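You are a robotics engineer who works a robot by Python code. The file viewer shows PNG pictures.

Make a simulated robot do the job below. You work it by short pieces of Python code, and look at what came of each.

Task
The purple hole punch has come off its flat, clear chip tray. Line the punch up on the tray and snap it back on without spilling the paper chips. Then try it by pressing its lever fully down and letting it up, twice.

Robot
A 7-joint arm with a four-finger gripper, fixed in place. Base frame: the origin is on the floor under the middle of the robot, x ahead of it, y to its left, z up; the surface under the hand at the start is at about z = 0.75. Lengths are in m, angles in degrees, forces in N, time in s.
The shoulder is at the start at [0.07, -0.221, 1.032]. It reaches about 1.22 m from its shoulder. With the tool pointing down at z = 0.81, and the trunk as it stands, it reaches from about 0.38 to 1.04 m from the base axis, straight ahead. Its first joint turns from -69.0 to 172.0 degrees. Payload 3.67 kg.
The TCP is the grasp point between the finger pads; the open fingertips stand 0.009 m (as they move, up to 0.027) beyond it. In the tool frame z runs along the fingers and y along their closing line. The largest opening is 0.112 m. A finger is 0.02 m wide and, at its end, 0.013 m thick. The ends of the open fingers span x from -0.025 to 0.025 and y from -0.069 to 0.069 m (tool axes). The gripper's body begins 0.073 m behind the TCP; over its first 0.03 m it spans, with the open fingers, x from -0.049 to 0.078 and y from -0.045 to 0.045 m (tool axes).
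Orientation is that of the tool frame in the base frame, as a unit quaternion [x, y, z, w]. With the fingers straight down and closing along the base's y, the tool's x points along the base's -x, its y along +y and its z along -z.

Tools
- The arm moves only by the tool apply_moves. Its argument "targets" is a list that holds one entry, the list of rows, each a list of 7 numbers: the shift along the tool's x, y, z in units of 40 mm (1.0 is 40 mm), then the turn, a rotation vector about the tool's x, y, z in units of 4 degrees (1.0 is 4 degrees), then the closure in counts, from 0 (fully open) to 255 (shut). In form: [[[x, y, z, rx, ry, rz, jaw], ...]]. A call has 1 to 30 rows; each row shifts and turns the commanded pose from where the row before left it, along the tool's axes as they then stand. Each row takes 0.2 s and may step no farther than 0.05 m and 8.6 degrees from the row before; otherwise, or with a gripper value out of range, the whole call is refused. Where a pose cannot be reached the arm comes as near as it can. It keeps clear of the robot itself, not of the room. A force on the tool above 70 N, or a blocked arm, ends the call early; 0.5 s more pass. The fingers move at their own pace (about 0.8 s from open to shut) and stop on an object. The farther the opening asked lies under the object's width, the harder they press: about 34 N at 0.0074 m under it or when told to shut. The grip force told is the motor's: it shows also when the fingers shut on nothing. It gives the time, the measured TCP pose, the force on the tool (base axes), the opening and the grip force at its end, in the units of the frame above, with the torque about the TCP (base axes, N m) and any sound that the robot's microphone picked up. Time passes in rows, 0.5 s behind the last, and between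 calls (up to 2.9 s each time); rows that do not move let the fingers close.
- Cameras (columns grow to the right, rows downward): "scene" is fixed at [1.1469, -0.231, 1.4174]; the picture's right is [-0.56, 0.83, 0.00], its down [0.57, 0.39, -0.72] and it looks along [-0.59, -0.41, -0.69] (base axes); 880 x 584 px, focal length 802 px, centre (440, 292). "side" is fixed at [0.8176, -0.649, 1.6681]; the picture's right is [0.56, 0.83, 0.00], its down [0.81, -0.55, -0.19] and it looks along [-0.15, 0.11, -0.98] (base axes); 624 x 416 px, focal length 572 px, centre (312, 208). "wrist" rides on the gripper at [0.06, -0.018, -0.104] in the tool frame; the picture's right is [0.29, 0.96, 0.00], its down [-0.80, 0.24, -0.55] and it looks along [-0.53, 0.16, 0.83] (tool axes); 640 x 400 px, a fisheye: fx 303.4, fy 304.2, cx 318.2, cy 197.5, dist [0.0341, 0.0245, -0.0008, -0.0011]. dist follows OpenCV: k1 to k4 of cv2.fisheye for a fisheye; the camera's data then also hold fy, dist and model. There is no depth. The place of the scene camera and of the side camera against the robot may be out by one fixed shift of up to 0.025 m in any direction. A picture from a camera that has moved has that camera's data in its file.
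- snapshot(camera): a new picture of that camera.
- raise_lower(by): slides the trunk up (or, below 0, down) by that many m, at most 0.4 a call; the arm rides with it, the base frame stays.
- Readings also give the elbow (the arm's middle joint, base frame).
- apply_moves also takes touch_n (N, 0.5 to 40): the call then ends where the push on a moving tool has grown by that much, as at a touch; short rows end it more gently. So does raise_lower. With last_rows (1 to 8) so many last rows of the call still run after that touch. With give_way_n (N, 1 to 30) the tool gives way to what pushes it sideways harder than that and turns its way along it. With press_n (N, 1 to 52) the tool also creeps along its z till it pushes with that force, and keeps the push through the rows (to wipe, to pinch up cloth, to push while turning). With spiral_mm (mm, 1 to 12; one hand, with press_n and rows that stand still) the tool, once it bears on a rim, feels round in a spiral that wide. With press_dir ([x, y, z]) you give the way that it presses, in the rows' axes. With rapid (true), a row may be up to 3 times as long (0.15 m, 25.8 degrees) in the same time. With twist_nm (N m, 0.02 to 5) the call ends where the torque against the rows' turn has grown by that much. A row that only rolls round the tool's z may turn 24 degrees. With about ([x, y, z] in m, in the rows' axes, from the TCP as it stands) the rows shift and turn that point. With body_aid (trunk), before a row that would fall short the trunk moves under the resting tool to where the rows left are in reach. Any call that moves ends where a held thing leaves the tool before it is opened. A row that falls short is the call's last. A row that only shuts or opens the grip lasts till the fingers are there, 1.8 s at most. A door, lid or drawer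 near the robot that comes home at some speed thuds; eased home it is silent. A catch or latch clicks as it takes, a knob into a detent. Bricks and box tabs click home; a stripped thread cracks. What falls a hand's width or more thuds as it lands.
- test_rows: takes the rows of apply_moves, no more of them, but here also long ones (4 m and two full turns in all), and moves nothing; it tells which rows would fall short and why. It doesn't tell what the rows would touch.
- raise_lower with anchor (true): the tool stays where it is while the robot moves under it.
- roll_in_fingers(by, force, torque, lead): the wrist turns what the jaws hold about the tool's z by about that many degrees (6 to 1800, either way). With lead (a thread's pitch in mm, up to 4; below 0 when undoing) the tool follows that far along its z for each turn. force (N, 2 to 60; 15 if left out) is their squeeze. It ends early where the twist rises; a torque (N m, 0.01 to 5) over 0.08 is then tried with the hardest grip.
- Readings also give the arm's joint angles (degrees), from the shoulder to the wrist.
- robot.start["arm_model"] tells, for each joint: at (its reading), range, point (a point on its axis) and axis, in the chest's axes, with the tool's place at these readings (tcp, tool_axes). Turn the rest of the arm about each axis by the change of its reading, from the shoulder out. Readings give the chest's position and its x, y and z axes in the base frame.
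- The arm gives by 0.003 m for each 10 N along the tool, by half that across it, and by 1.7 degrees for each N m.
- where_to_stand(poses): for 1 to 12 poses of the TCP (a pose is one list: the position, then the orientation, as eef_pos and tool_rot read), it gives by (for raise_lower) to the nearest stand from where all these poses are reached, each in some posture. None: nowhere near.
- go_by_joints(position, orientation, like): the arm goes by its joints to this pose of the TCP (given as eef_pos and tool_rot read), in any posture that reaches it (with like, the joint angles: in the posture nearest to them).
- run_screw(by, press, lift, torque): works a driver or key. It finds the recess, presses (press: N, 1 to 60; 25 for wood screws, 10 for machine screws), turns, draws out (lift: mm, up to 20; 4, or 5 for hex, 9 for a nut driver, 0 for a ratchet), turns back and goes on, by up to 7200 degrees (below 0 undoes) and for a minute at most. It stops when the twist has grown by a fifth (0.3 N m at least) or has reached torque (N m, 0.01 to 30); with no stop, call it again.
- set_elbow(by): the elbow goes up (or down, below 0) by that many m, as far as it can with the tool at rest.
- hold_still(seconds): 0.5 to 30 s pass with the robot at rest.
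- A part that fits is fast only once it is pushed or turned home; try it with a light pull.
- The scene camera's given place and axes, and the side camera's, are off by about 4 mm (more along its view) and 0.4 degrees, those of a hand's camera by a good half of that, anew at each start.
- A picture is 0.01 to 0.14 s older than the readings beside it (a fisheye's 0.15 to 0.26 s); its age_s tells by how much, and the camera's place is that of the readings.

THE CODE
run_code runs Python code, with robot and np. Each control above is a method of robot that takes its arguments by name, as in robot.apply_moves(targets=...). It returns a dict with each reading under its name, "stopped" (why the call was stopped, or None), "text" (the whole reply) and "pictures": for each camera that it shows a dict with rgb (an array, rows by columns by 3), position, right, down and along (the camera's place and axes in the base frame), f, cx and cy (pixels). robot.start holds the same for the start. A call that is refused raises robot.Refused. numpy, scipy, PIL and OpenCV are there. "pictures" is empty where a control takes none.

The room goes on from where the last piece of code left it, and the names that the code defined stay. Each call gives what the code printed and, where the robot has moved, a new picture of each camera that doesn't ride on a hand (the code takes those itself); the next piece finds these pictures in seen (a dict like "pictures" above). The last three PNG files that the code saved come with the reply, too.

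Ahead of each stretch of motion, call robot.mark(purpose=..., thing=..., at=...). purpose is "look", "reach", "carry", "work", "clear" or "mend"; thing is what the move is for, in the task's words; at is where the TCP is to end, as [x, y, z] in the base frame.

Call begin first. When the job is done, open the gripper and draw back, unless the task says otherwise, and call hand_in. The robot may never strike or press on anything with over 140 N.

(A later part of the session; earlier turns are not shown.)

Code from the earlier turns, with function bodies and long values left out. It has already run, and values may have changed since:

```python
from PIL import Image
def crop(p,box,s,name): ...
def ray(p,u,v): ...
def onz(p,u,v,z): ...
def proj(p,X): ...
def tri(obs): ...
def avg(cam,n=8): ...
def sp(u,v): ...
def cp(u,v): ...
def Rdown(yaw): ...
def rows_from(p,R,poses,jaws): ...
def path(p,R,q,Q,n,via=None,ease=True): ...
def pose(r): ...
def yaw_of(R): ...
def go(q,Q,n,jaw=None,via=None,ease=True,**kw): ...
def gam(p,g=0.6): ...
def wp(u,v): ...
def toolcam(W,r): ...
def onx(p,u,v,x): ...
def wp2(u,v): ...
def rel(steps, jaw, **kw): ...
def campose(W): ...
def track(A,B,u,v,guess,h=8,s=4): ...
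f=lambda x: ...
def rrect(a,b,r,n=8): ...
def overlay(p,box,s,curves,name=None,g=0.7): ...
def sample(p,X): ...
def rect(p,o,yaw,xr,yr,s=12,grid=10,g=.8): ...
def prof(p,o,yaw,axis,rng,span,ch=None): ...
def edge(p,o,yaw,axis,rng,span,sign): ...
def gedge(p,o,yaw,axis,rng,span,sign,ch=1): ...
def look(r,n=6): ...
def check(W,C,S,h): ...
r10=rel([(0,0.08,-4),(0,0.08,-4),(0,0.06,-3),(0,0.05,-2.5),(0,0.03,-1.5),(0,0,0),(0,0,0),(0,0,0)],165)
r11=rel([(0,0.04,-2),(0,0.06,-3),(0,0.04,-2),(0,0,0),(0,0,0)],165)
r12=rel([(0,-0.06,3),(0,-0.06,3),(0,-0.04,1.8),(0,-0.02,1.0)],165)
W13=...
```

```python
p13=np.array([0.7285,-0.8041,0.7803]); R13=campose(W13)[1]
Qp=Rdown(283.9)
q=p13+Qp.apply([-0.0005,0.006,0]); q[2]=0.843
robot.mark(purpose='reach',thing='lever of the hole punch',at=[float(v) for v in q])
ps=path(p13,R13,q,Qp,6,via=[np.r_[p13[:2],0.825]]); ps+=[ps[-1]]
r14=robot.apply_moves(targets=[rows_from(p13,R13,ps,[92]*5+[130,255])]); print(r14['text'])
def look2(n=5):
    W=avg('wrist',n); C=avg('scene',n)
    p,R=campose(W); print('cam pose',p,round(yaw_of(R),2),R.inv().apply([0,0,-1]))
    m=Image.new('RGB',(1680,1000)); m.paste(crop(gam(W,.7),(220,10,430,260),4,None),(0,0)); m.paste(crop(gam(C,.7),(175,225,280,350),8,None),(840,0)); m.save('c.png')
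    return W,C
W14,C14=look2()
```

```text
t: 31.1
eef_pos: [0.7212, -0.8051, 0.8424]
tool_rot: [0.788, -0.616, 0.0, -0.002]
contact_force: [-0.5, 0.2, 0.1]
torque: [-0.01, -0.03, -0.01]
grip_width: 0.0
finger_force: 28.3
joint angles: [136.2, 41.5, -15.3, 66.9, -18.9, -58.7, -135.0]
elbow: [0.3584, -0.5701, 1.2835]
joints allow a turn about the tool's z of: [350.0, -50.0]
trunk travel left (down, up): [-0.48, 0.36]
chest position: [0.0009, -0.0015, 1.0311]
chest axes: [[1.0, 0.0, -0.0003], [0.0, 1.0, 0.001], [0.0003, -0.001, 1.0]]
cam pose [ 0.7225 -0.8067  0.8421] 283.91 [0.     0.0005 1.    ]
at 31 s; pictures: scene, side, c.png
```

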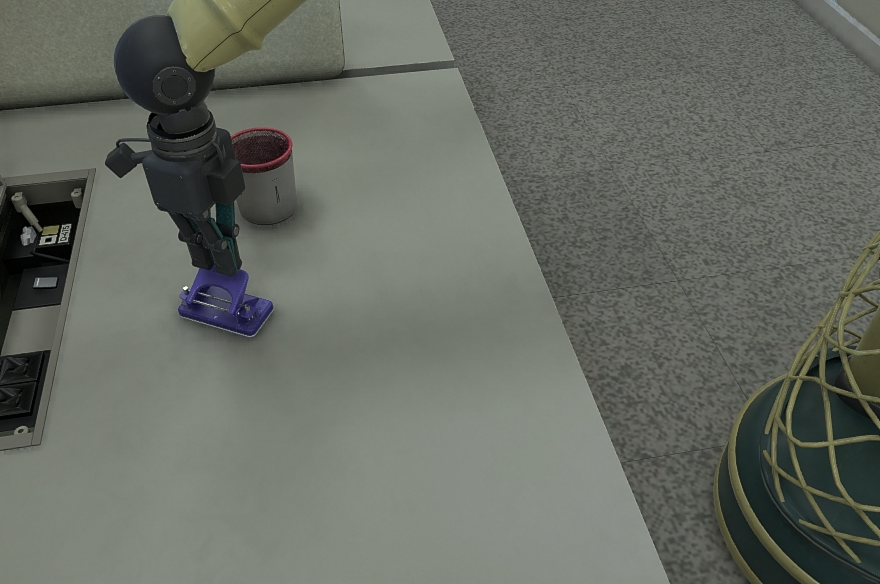

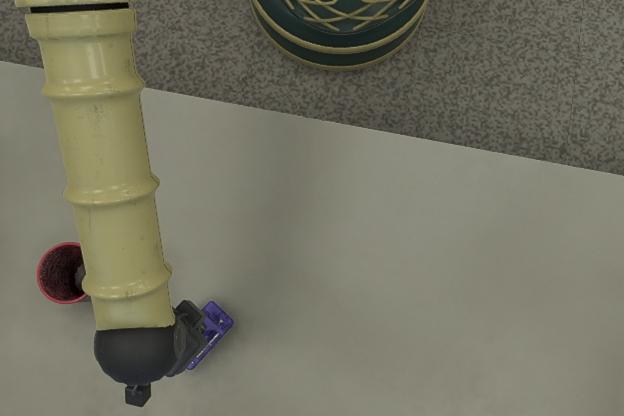

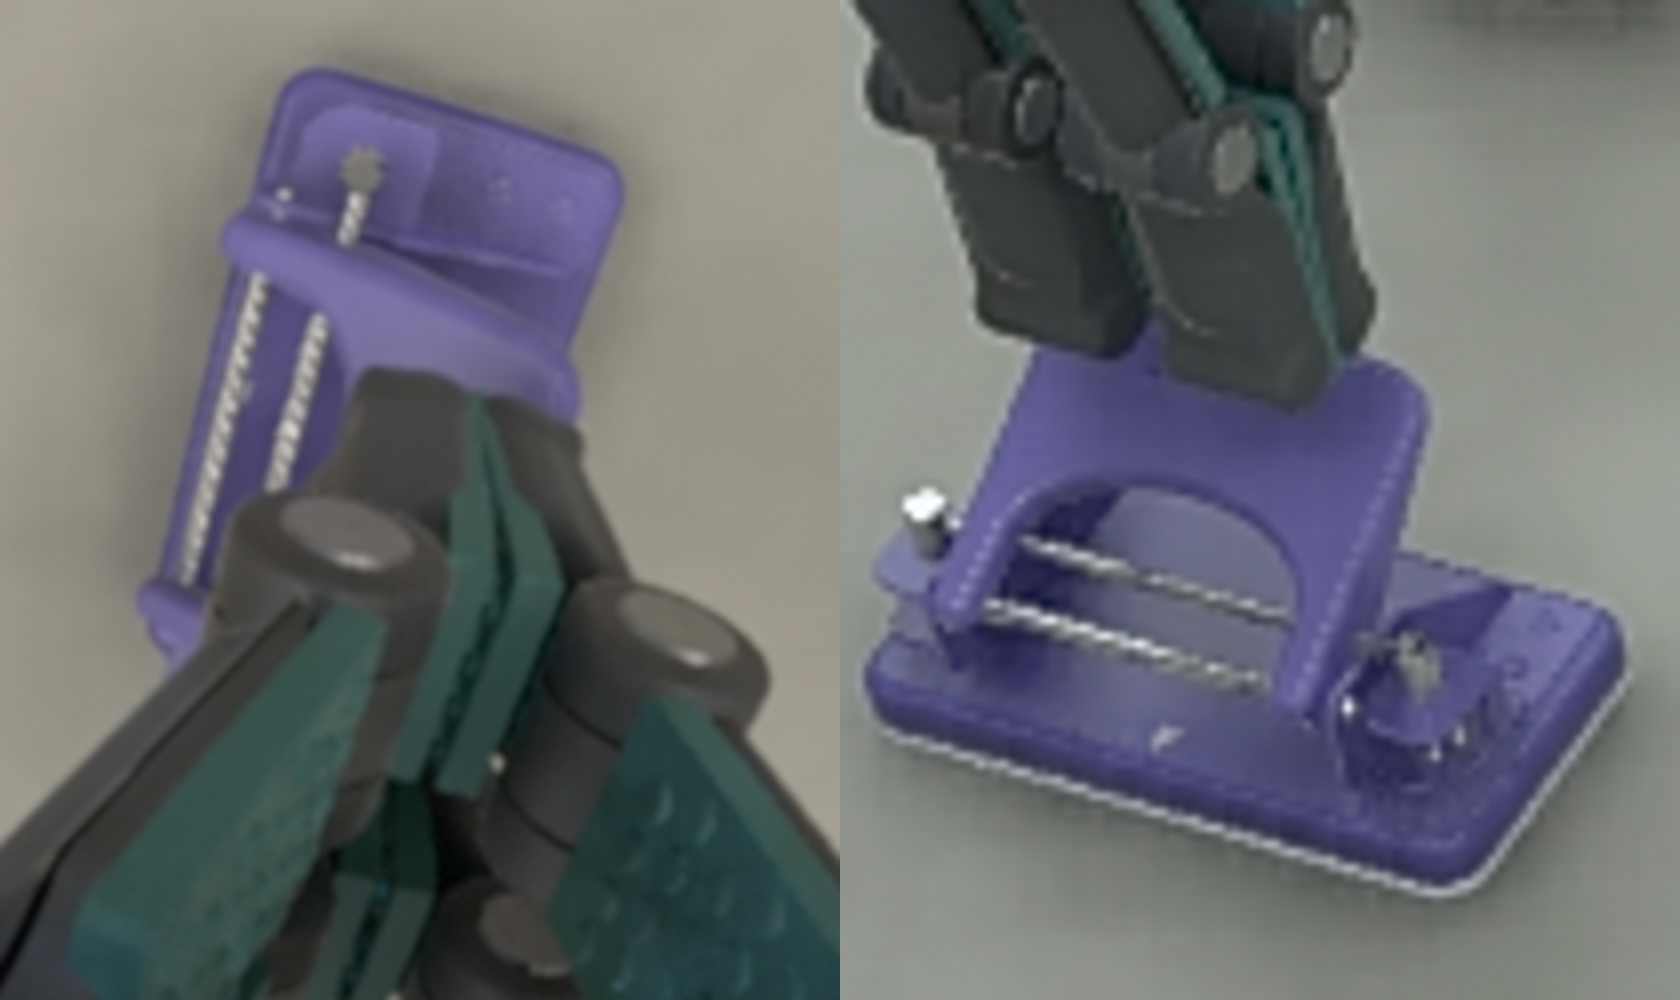

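```python
p14,R14=campose(W14)
ot=np.r_[p14[:2],0.759]
print('left',edge(W14,ot,283.9,'y',(-38,-26),(35,43),1),'right',edge(W14,ot,283.9,'y',(17,29),(33,43),-1),'end',edge(W14,ot,283.9,'x',(44,56),(-20,10),-1))
robot.mark(purpose='work',thing='lever of the hole punch',at=[0.714,-0.808,0.81])
def brief(r):
    p,R=pose(r); d=Qp.inv().apply(p-q)*1e3; print('>> tool offs',d.round(1),'F(tool)',Qp.inv().apply(r['contact_force']).round(1),'T',Qp.inv().apply(r['torque']).round(2),r['grip_width'],r['stopped'])
r15=rel([(0,0,5),(0,1.5,4),(0,2,5),(0,1.5,5),(0,1,4)],255); brief(r15)
W15,C15=look2()
```

```text
left -31.5 right 22.6 end 51.3
t: 32.4
eef_pos: [0.7164, -0.8066, 0.8217]
tool_rot: [0.788, -0.615, 0.0, 0.0]
contact_force: [-0.1, 0.2, 5.0]
torque: [-0.03, 0.04, 0.0]
grip_width: 0.0
finger_force: 27.4
joint angles: [135.3, 42.1, -15.2, 67.7, -19.2, -57.1, -135.1]
elbow: [0.3617, -0.5774, 1.2769]
joints allow a turn about the tool's z of: [350.0, -50.0]
trunk travel left (down, up): [-0.48, 0.36]
chest position: [0.0002, -0.0002, 1.0319]
chest axes: [[1.0, 0.0, 0.0], [0.0, 1.0, 0.0005], [0.0, -0.0005, 1.0]]
>> tool offs [ 0.   6.3 21.3] F(tool) [-0.2  0.  -5. ] T [-0.05  0.02  0.  ] 0.0 None
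cam pose [ 0.7176 -0.8073  0.8232] 283.94 [-0.0012  0.0009  1.    ]
at 32 s; pictures: scene, side, c.png
```

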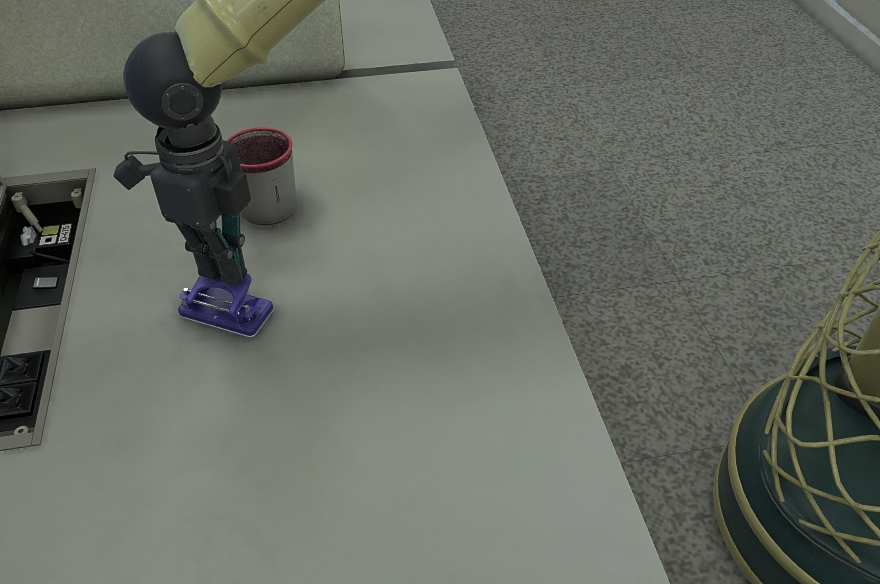

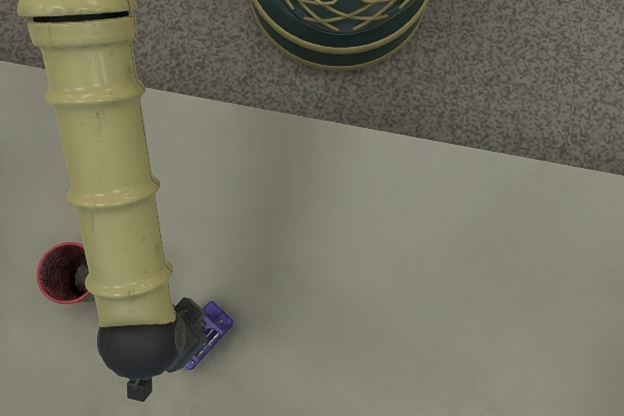

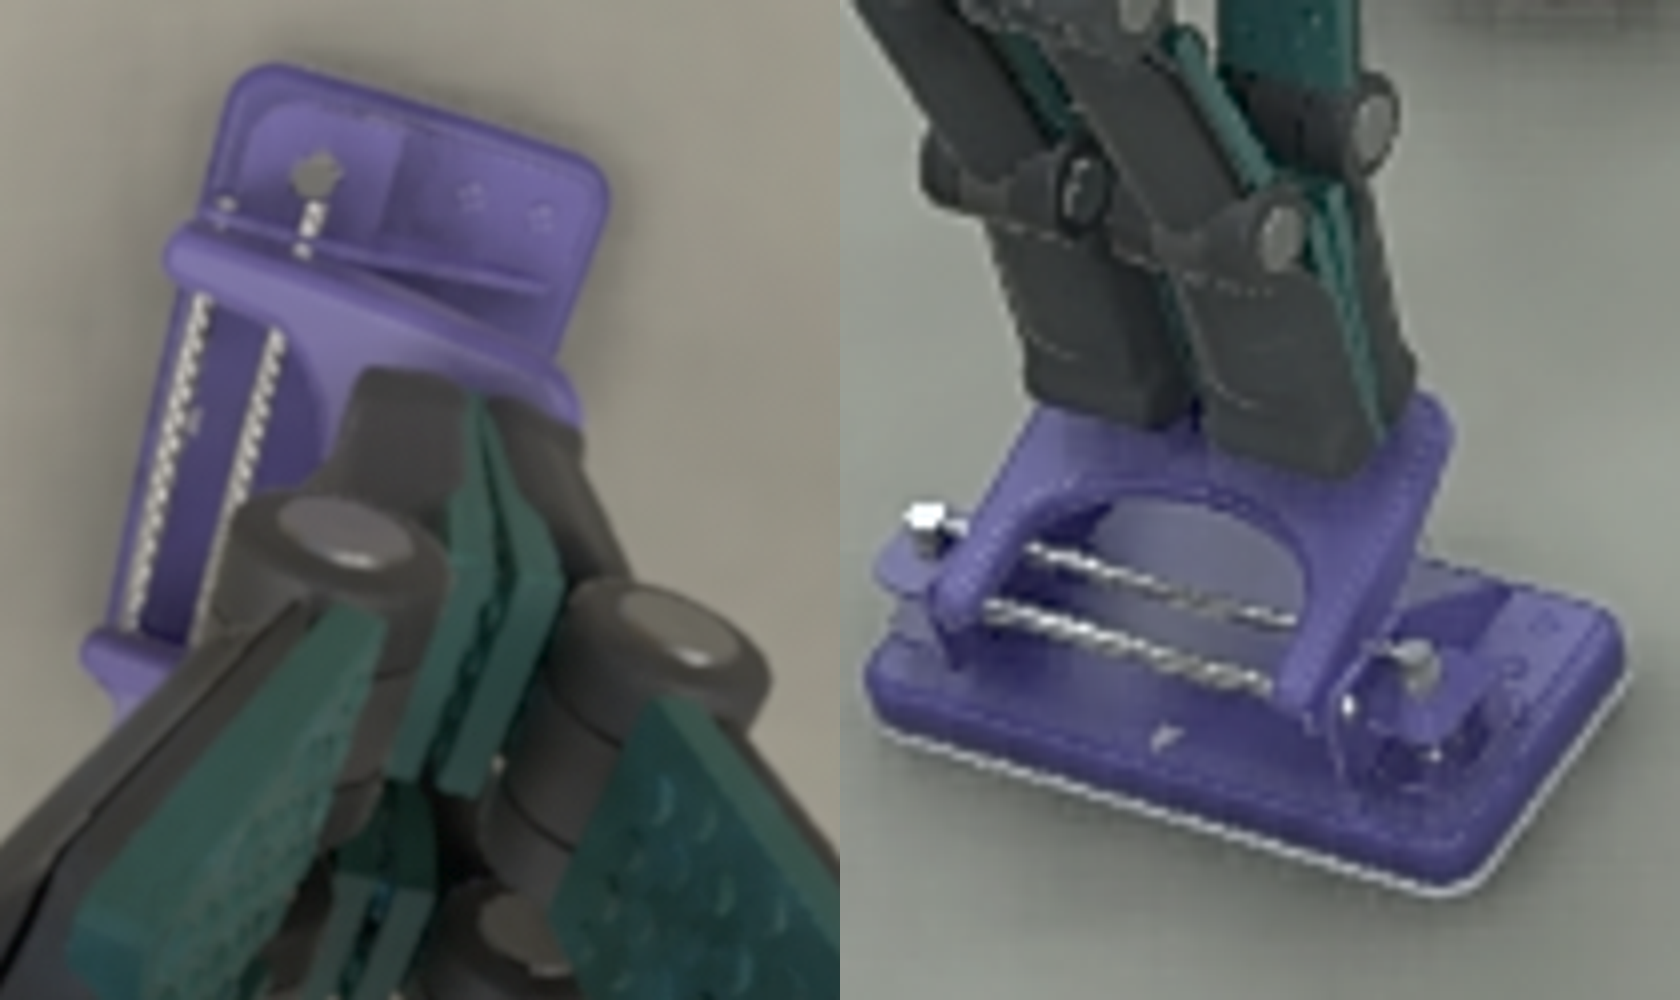

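```python
r16=rel([(0,0.6,4),(0,0.5,4),(0,0.3,4)]+[(0,0,3)]*6,255,touch_n=14); brief(r16)
W16,C16=look2()
```

```text
t: 34.4
eef_pos: [0.716, -0.8058, 0.8112]
tool_rot: [0.788, -0.616, 0.0, 0.0]
contact_force: [0.1, -2.3, 8.0]
torque: [-0.01, 0.04, 0.02]
grip_width: 0.0
finger_force: 26.8
joint angles: [134.5, 42.5, -14.8, 67.8, -19.4, -56.2, -135.1]
elbow: [0.3632, -0.5815, 1.2708]
joints allow a turn about the tool's z of: [350.0, -50.0]
trunk travel left (down, up): [-0.48, 0.36]
chest position: [0.0, 0.0, 1.0317]
chest axes: [[1.0, 0.0003, 0.0003], [-0.0003, 1.0, 0.0004], [-0.0003, -0.0004, 1.0]]
heard: thud
stopped in row 7: the force on the tool changed by as much as was asked; the commanded pose now lies on the row's line, as far along as the tool got
>> tool offs [-0.9  6.5 31.8] F(tool) [ 2.3  0.5 -8. ] T [-0.04  0.   -0.02] 0.0 stopped in row 7: the force on the tool changed by as much as was asked; the commanded pose now lies on the row's line, as far along as the tool got
cam pose [ 0.7168 -0.8082  0.8113] 283.98 [-0.0028  0.0006  1.    ]
at 34 s; pictures: scene, side, c.png
```

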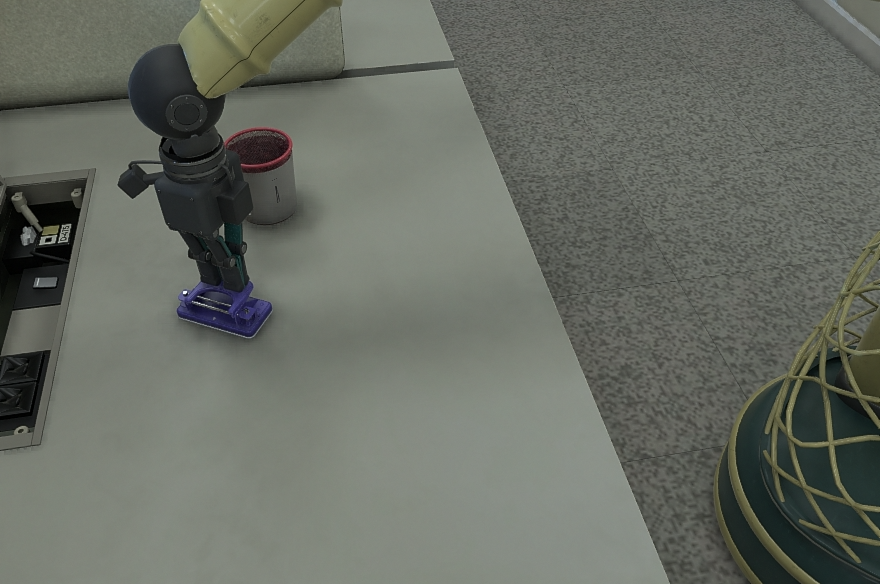

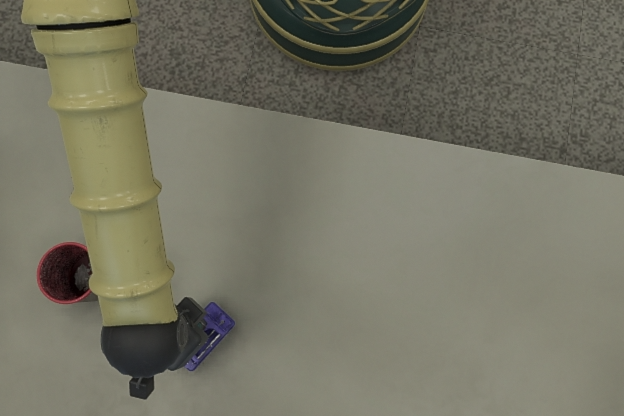

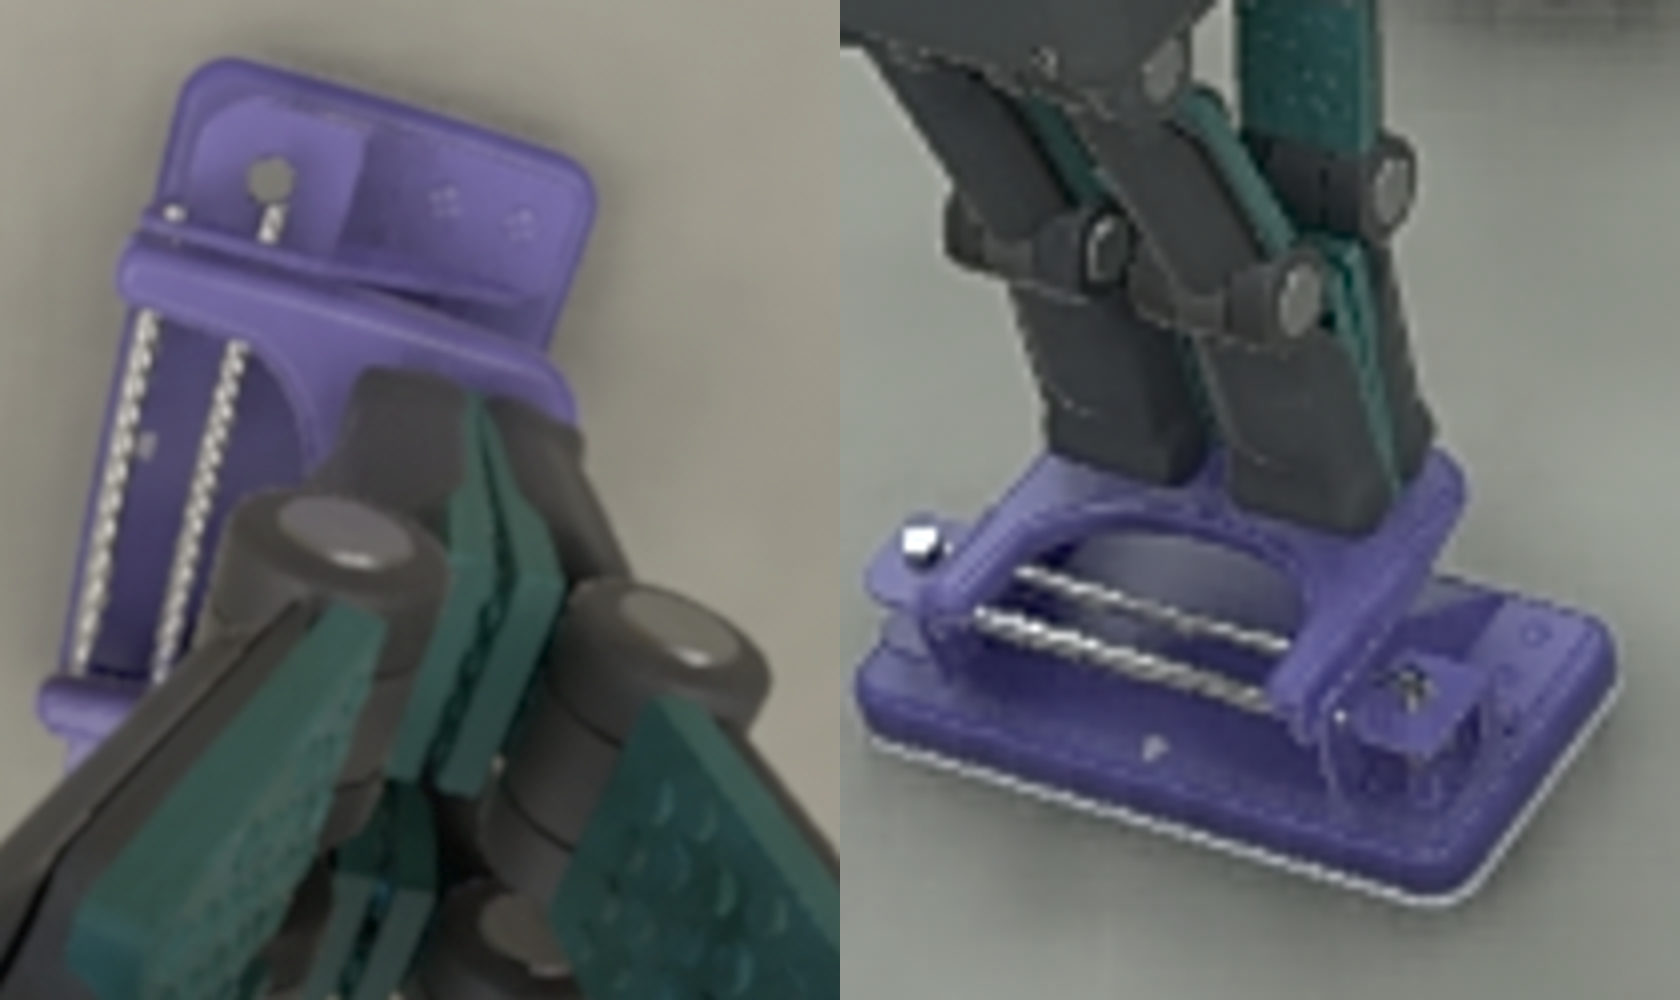

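```python
robot.mark(purpose='work',thing='lever of the hole punch',at=[0.7245,-0.805,0.839])
r17=rel([(0,-0.6,-5),(0,-1.9,-8),(0,-3,-8),(0,-3,-7),(0,0,-4),(0,0,0)],255); brief(r17)
W17,C17=look2()
```

```text
t: 35.8
eef_pos: [0.7229, -0.8058, 0.8388]
tool_rot: [0.787, -0.616, 0.0, -0.001]
contact_force: [0.1, 0.3, 0.3]
torque: [0.02, -0.04, 0.01]
grip_width: 0.0
finger_force: 27.8
joint angles: [135.9, 41.7, -14.9, 66.8, -19.3, -58.7, -134.8]
elbow: [0.3638, -0.5757, 1.2808]
joints allow a turn about the tool's z of: [350.0, -50.0]
trunk travel left (down, up): [-0.48, 0.36]
chest position: [0.0014, -0.0018, 1.0319]
chest axes: [[1.0, -0.0001, -0.0005], [0.0001, 1.0, 0.0011], [0.0005, -0.0011, 1.0]]
>> tool offs [ 0.8 -0.2  4.2] F(tool) [-0.3 -0.2 -0.3] T [ 0.04 -0.01 -0.01] 0.0 None
cam pose [ 0.7239 -0.8064  0.8388] 283.97 [-0.0005  0.0027  1.    ]
at 36 s; pictures: scene, side, c.png
```

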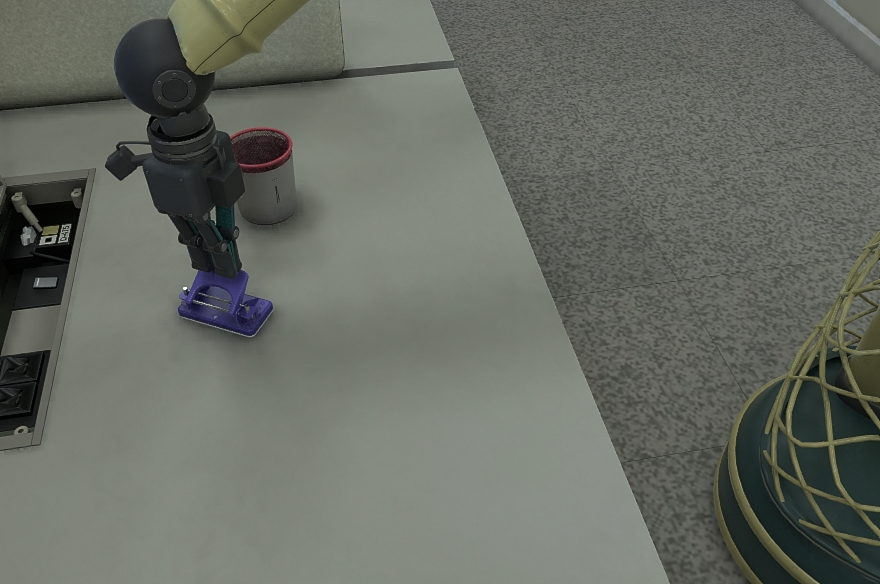

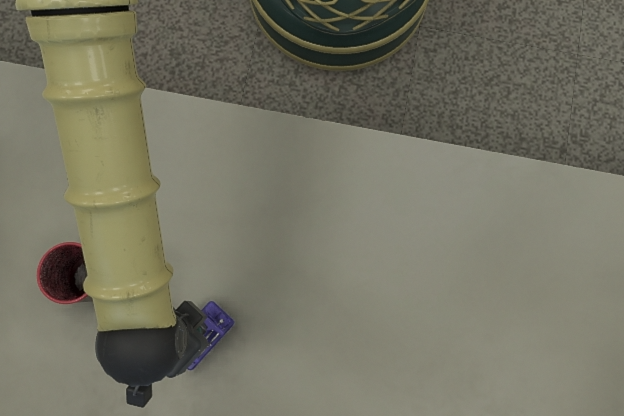

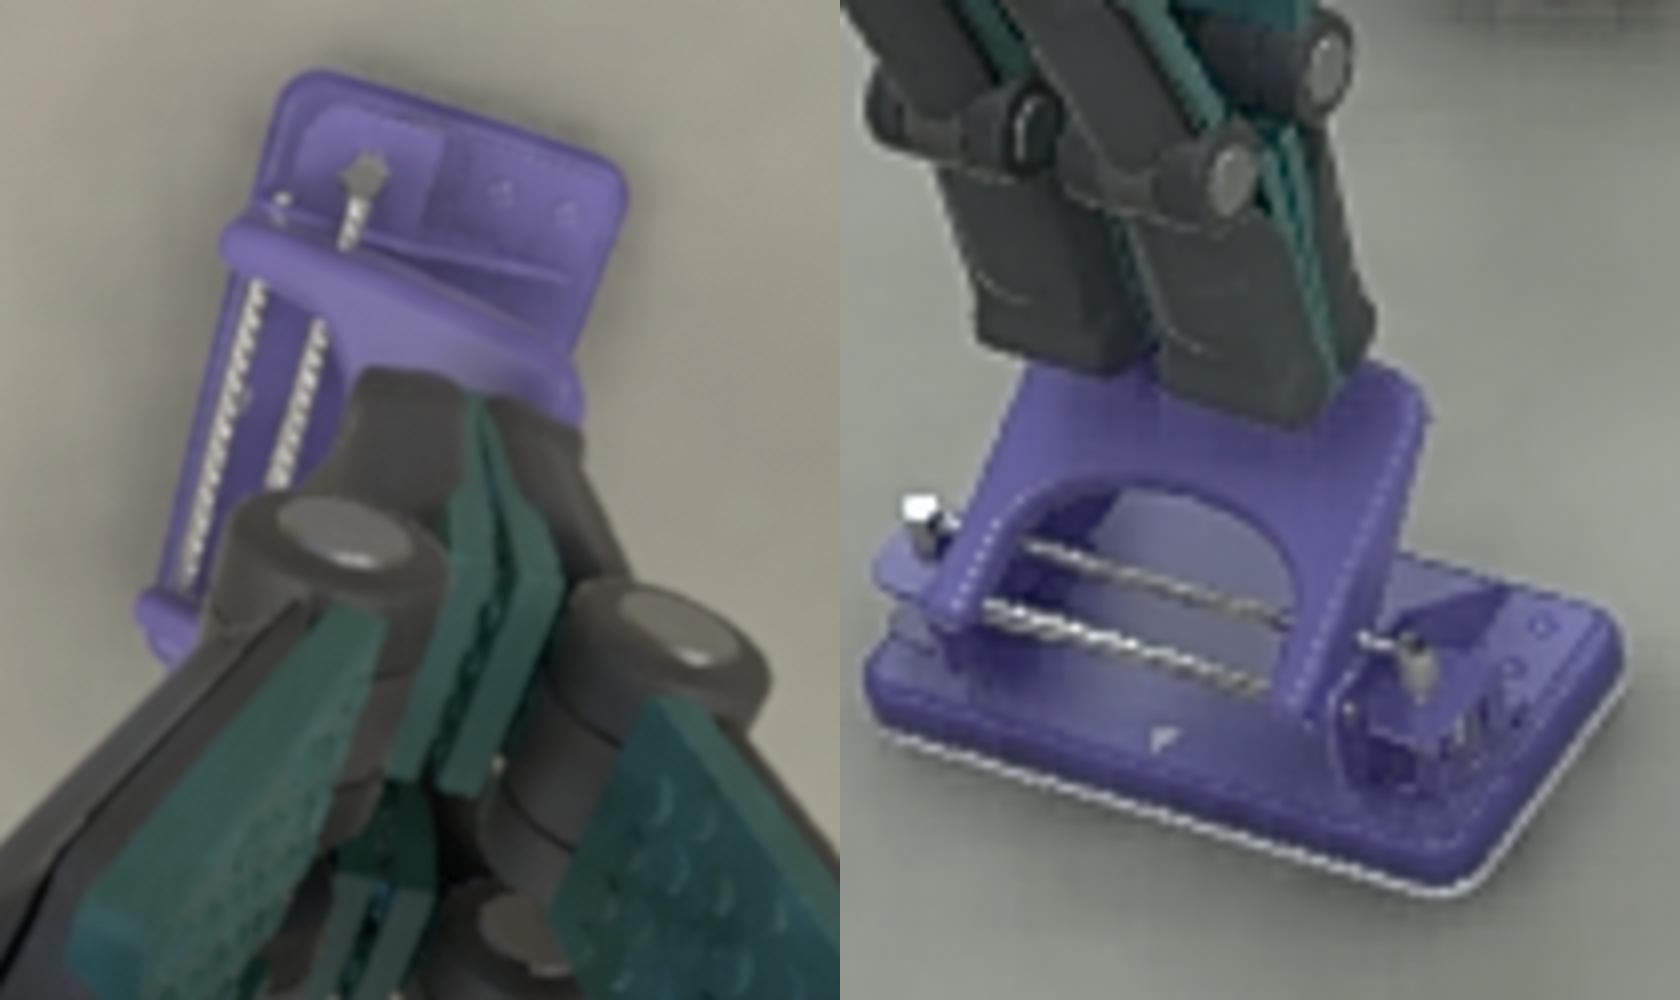

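```python
robot.mark(purpose='work',thing='lever of the hole punch',at=[0.7155,-0.808,0.811])
r18=rel([(0,0,4),(0,3,7),(0,3,8),(0,1.9,7),(0,0.6,5),(0,0.3,4),(0,0,3),(0,0,2),(0,0,0)],255); brief(r18)
W18,C18=look2()
```

```text
t: 37.7
eef_pos: [0.7135, -0.807, 0.809]
tool_rot: [0.788, -0.615, 0.002, 0.0]
contact_force: [-3.7, -2.0, 19.1]
torque: [0.04, 0.02, -0.04]
grip_width: 0.0
finger_force: 27.0
joint angles: [134.4, 42.9, -14.5, 67.9, -19.8, -55.9, -134.9]
elbow: [0.3633, -0.5805, 1.2688]
joints allow a turn about the tool's z of: [350.0, -50.0]
trunk travel left (down, up): [-0.48, 0.36]
chest position: [-0.0016, 0.0015, 1.0312]
chest axes: [[1.0, -0.0002, 0.0012], [0.0002, 1.0, -0.0007], [-0.0012, 0.0007, 1.0]]
heard: thud
>> tool offs [-0.3  9.3 34. ] F(tool) [  1.1   4.1 -19.1] T [-0.01 -0.04  0.04] 0.0 None
cam pose [ 0.7145 -0.807   0.8101] 283.8 [-0.0008  0.0036  1.    ]
at 38 s; pictures: scene, side, c.png
```

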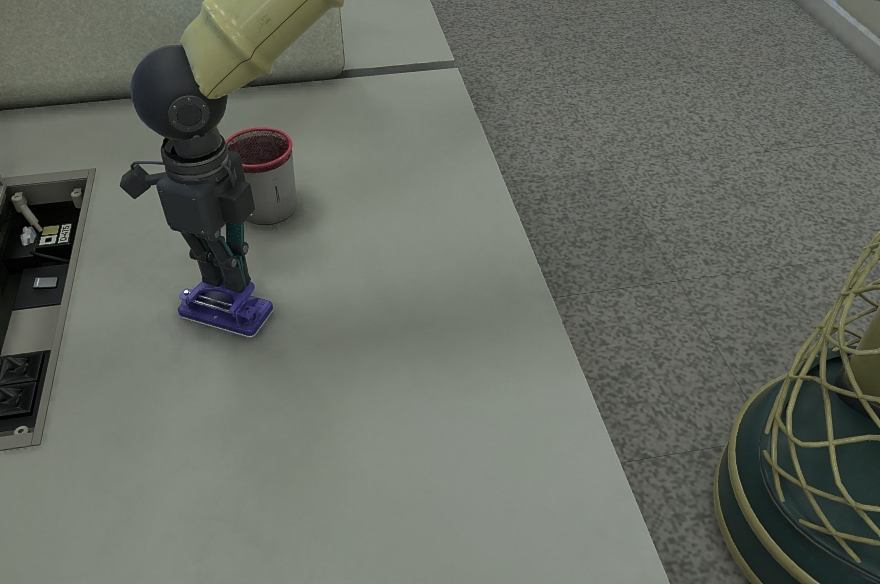

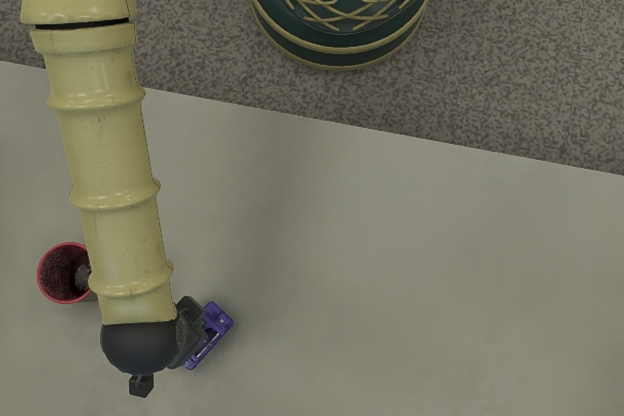

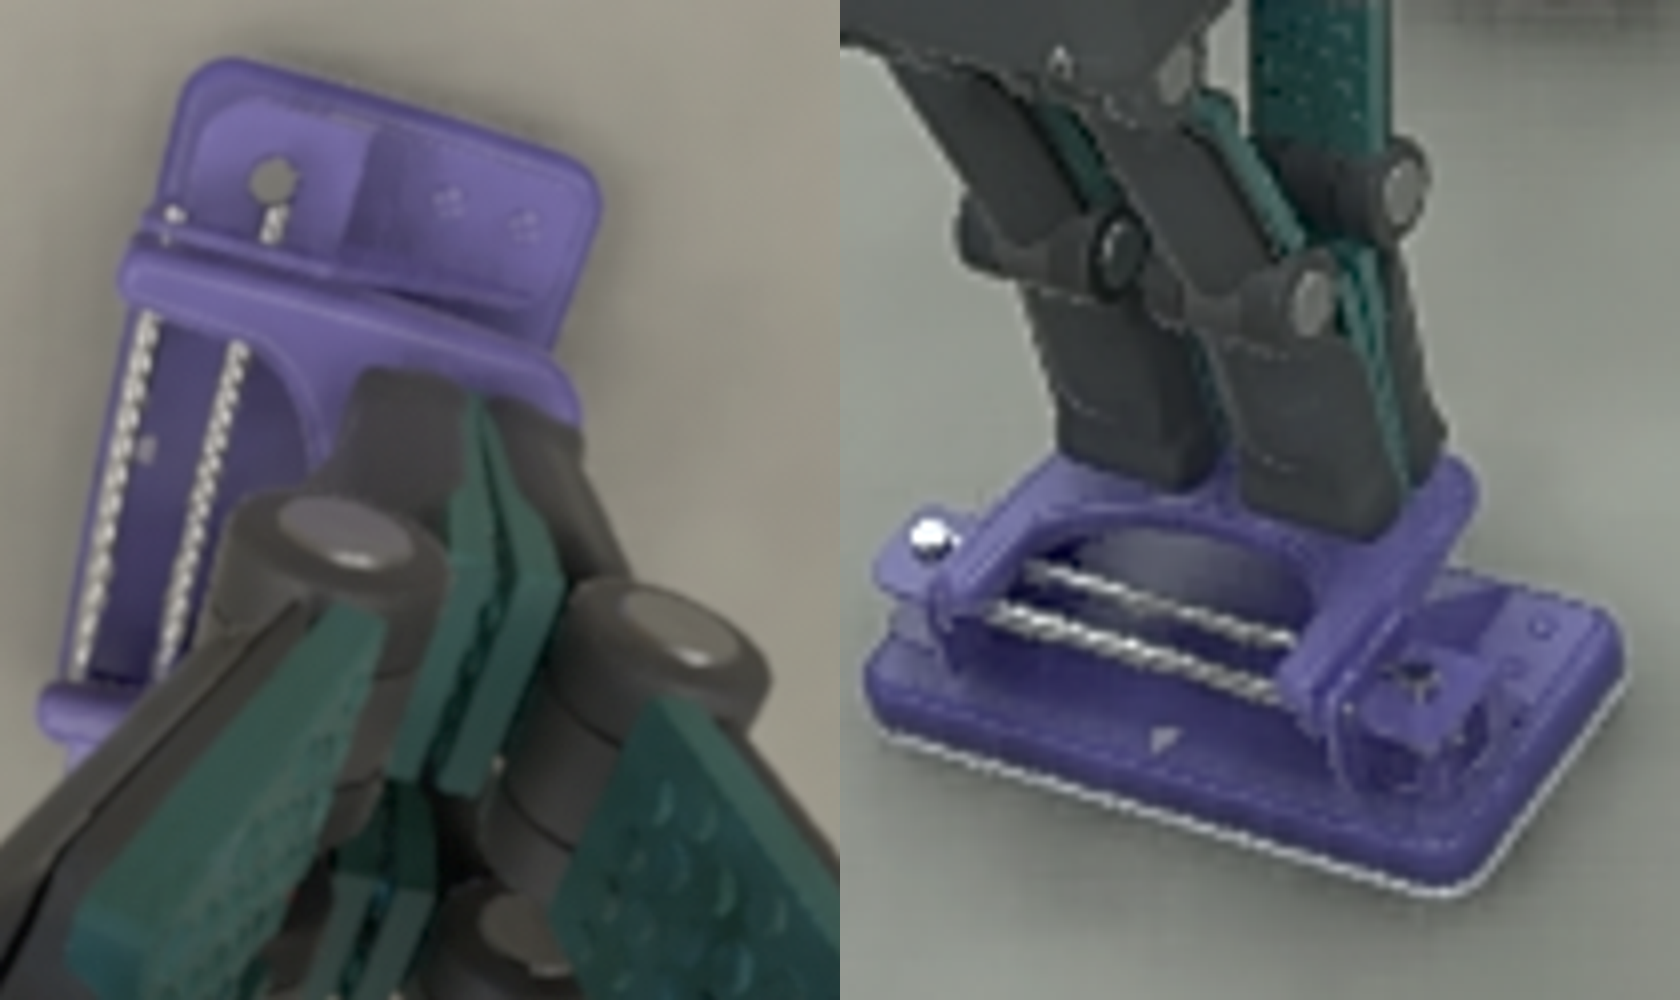

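```python
robot.mark(purpose='work',thing='lever of the hole punch',at=[0.7235,-0.806,0.841])
r19=rel([(0,0,-5),(0,-0.9,-9),(0,-1.9,-7),(0,-3,-8),(0,-3,-7),(0,0,-6)],255); brief(r19)
p19,R19=pose(r19); qe=np.array([0.68,-0.76,0.94])
robot.mark(purpose='clear',thing='purple hole punch',at=qe.tolist())
ps=path(p19,R19,qe,R19,6,via=[p19+[0,0,0.06]]); ps+=[ps[-1]]
r20=robot.apply_moves(targets=[rows_from(p19,R19,ps,[230,150,70,0,0,0,0])]); print(r20['text'])
W20=avg('wrist',5);C20=avg('scene',5);S20=avg('side',5)
m=Image.new('RGB',(1600,1440)); m.paste(crop(gam(C20,.8),(150,240,310,368),5,None),(0,0)); m.paste(crop(gam(S20,.8),(130,270,290,398),5,None),(800,0)); m.paste(crop(gam(W20,.8),(0,0,640,400),2,None),(0,640)); m.save('c.png')
```

```text
t: 39.4
eef_pos: [0.7228, -0.8047, 0.8406]
tool_rot: [0.788, -0.616, 0.0, -0.001]
contact_force: [-0.2, -0.3, -0.5]
torque: [-0.03, -0.01, 0.0]
grip_width: 0.0
finger_force: 28.1
joint angles: [136.1, 41.9, -14.7, 66.8, -19.7, -58.8, -134.6]
elbow: [0.3596, -0.5745, 1.2799]
joints allow a turn about the tool's z of: [350.0, -50.0]
trunk travel left (down, up): [-0.48, 0.36]
chest position: [0.0001, -0.0013, 1.0315]
chest axes: [[1.0, 0.0, -0.0004], [0.0, 1.0, 0.0009], [0.0004, -0.0009, 1.0]]
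>> tool offs [-0.3 -0.3  2.4] F(tool) [0.2 0.3 0.5] T [0.   0.03 0.  ] 0.0 None
t: 41.1
eef_pos: [0.6813, -0.7592, 0.9396]
tool_rot: [0.787, -0.617, -0.001, 0.0]
contact_force: [-0.3, 0.5, -0.7]
torque: [0.02, 0.03, 0.02]
grip_width: 0.1114
finger_force: 0.0
joint angles: [150.1, 36.7, -21.2, 78.0, -20.6, -60.5, -131.8]
elbow: [0.3012, -0.5422, 1.3662]
joints allow a turn about the tool's z of: [350.0, -60.0]
trunk travel left (down, up): [-0.48, 0.36]
chest position: [0.0002, -0.0015, 1.0315]
chest axes: [[1.0, 0.0, -0.0005], [0.0, 1.0, 0.0011], [0.0005, -0.0011, 1.0]]
at 41 s; pictures: scene, side, c.png
```

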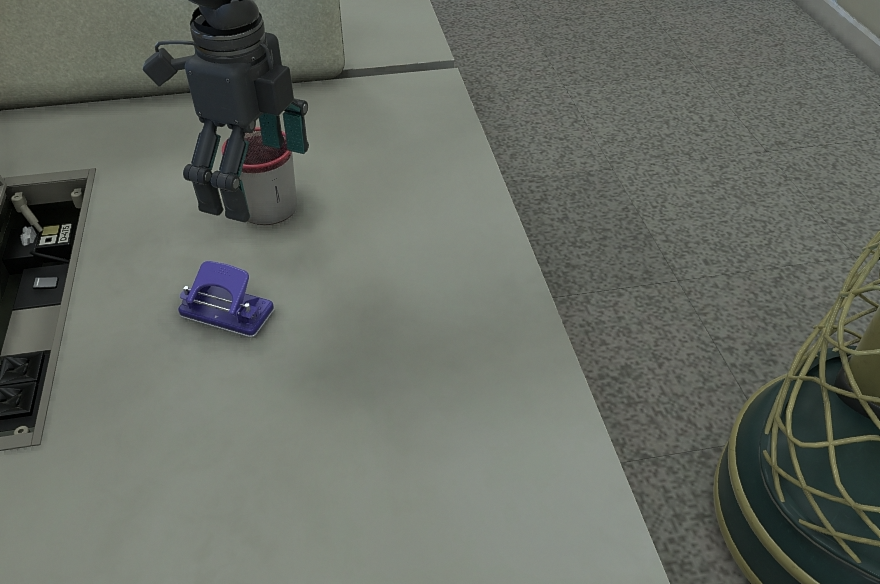

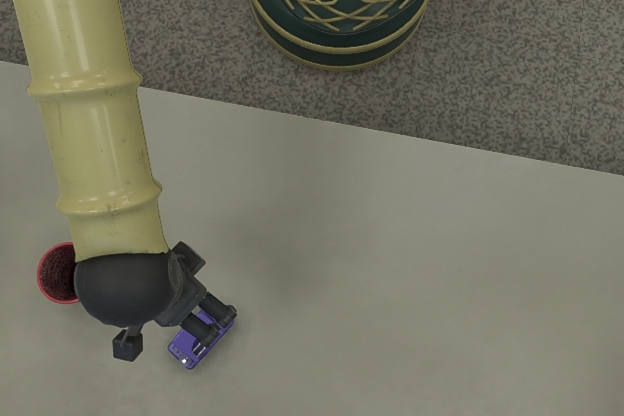

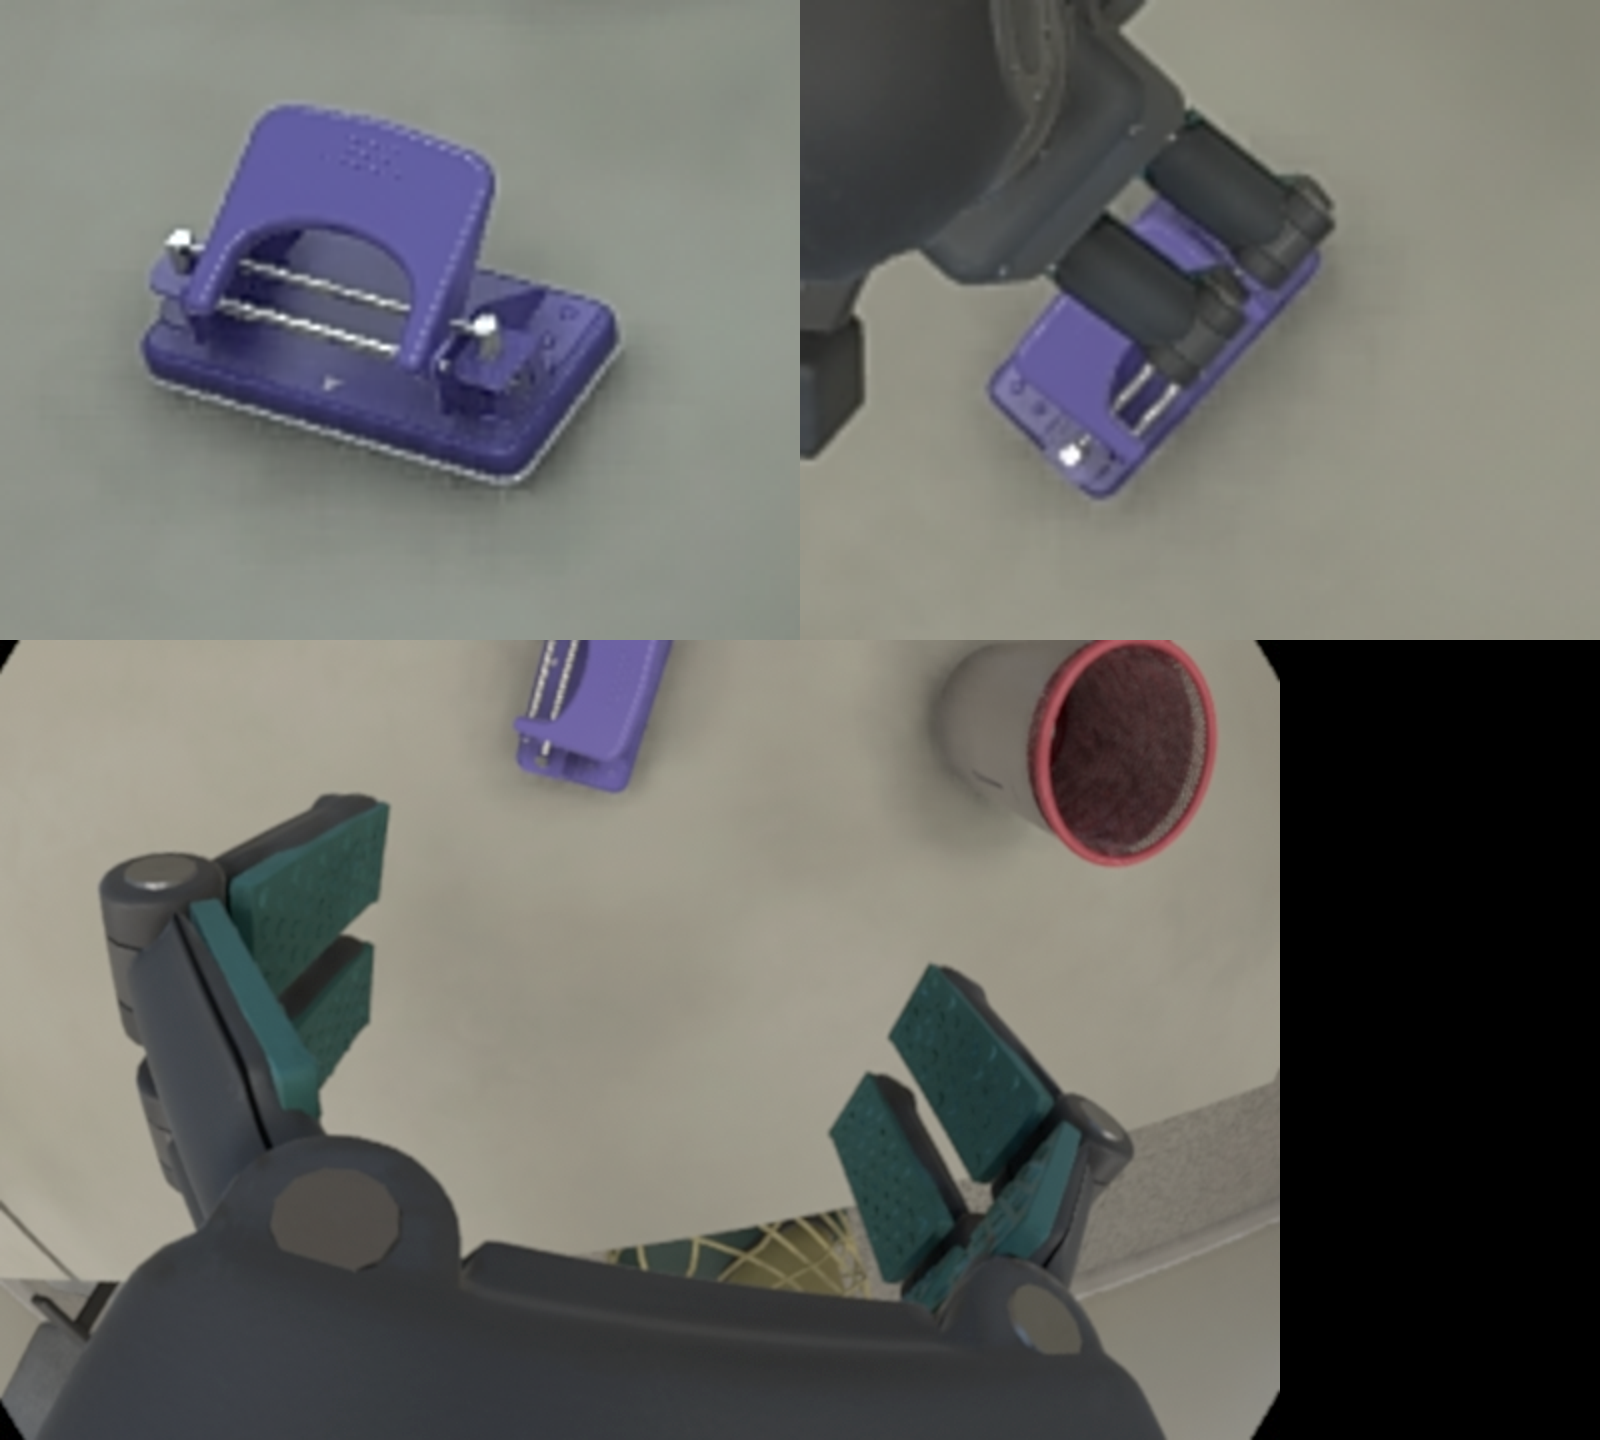

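Request:
hand_in()

```text
Handed in.
```

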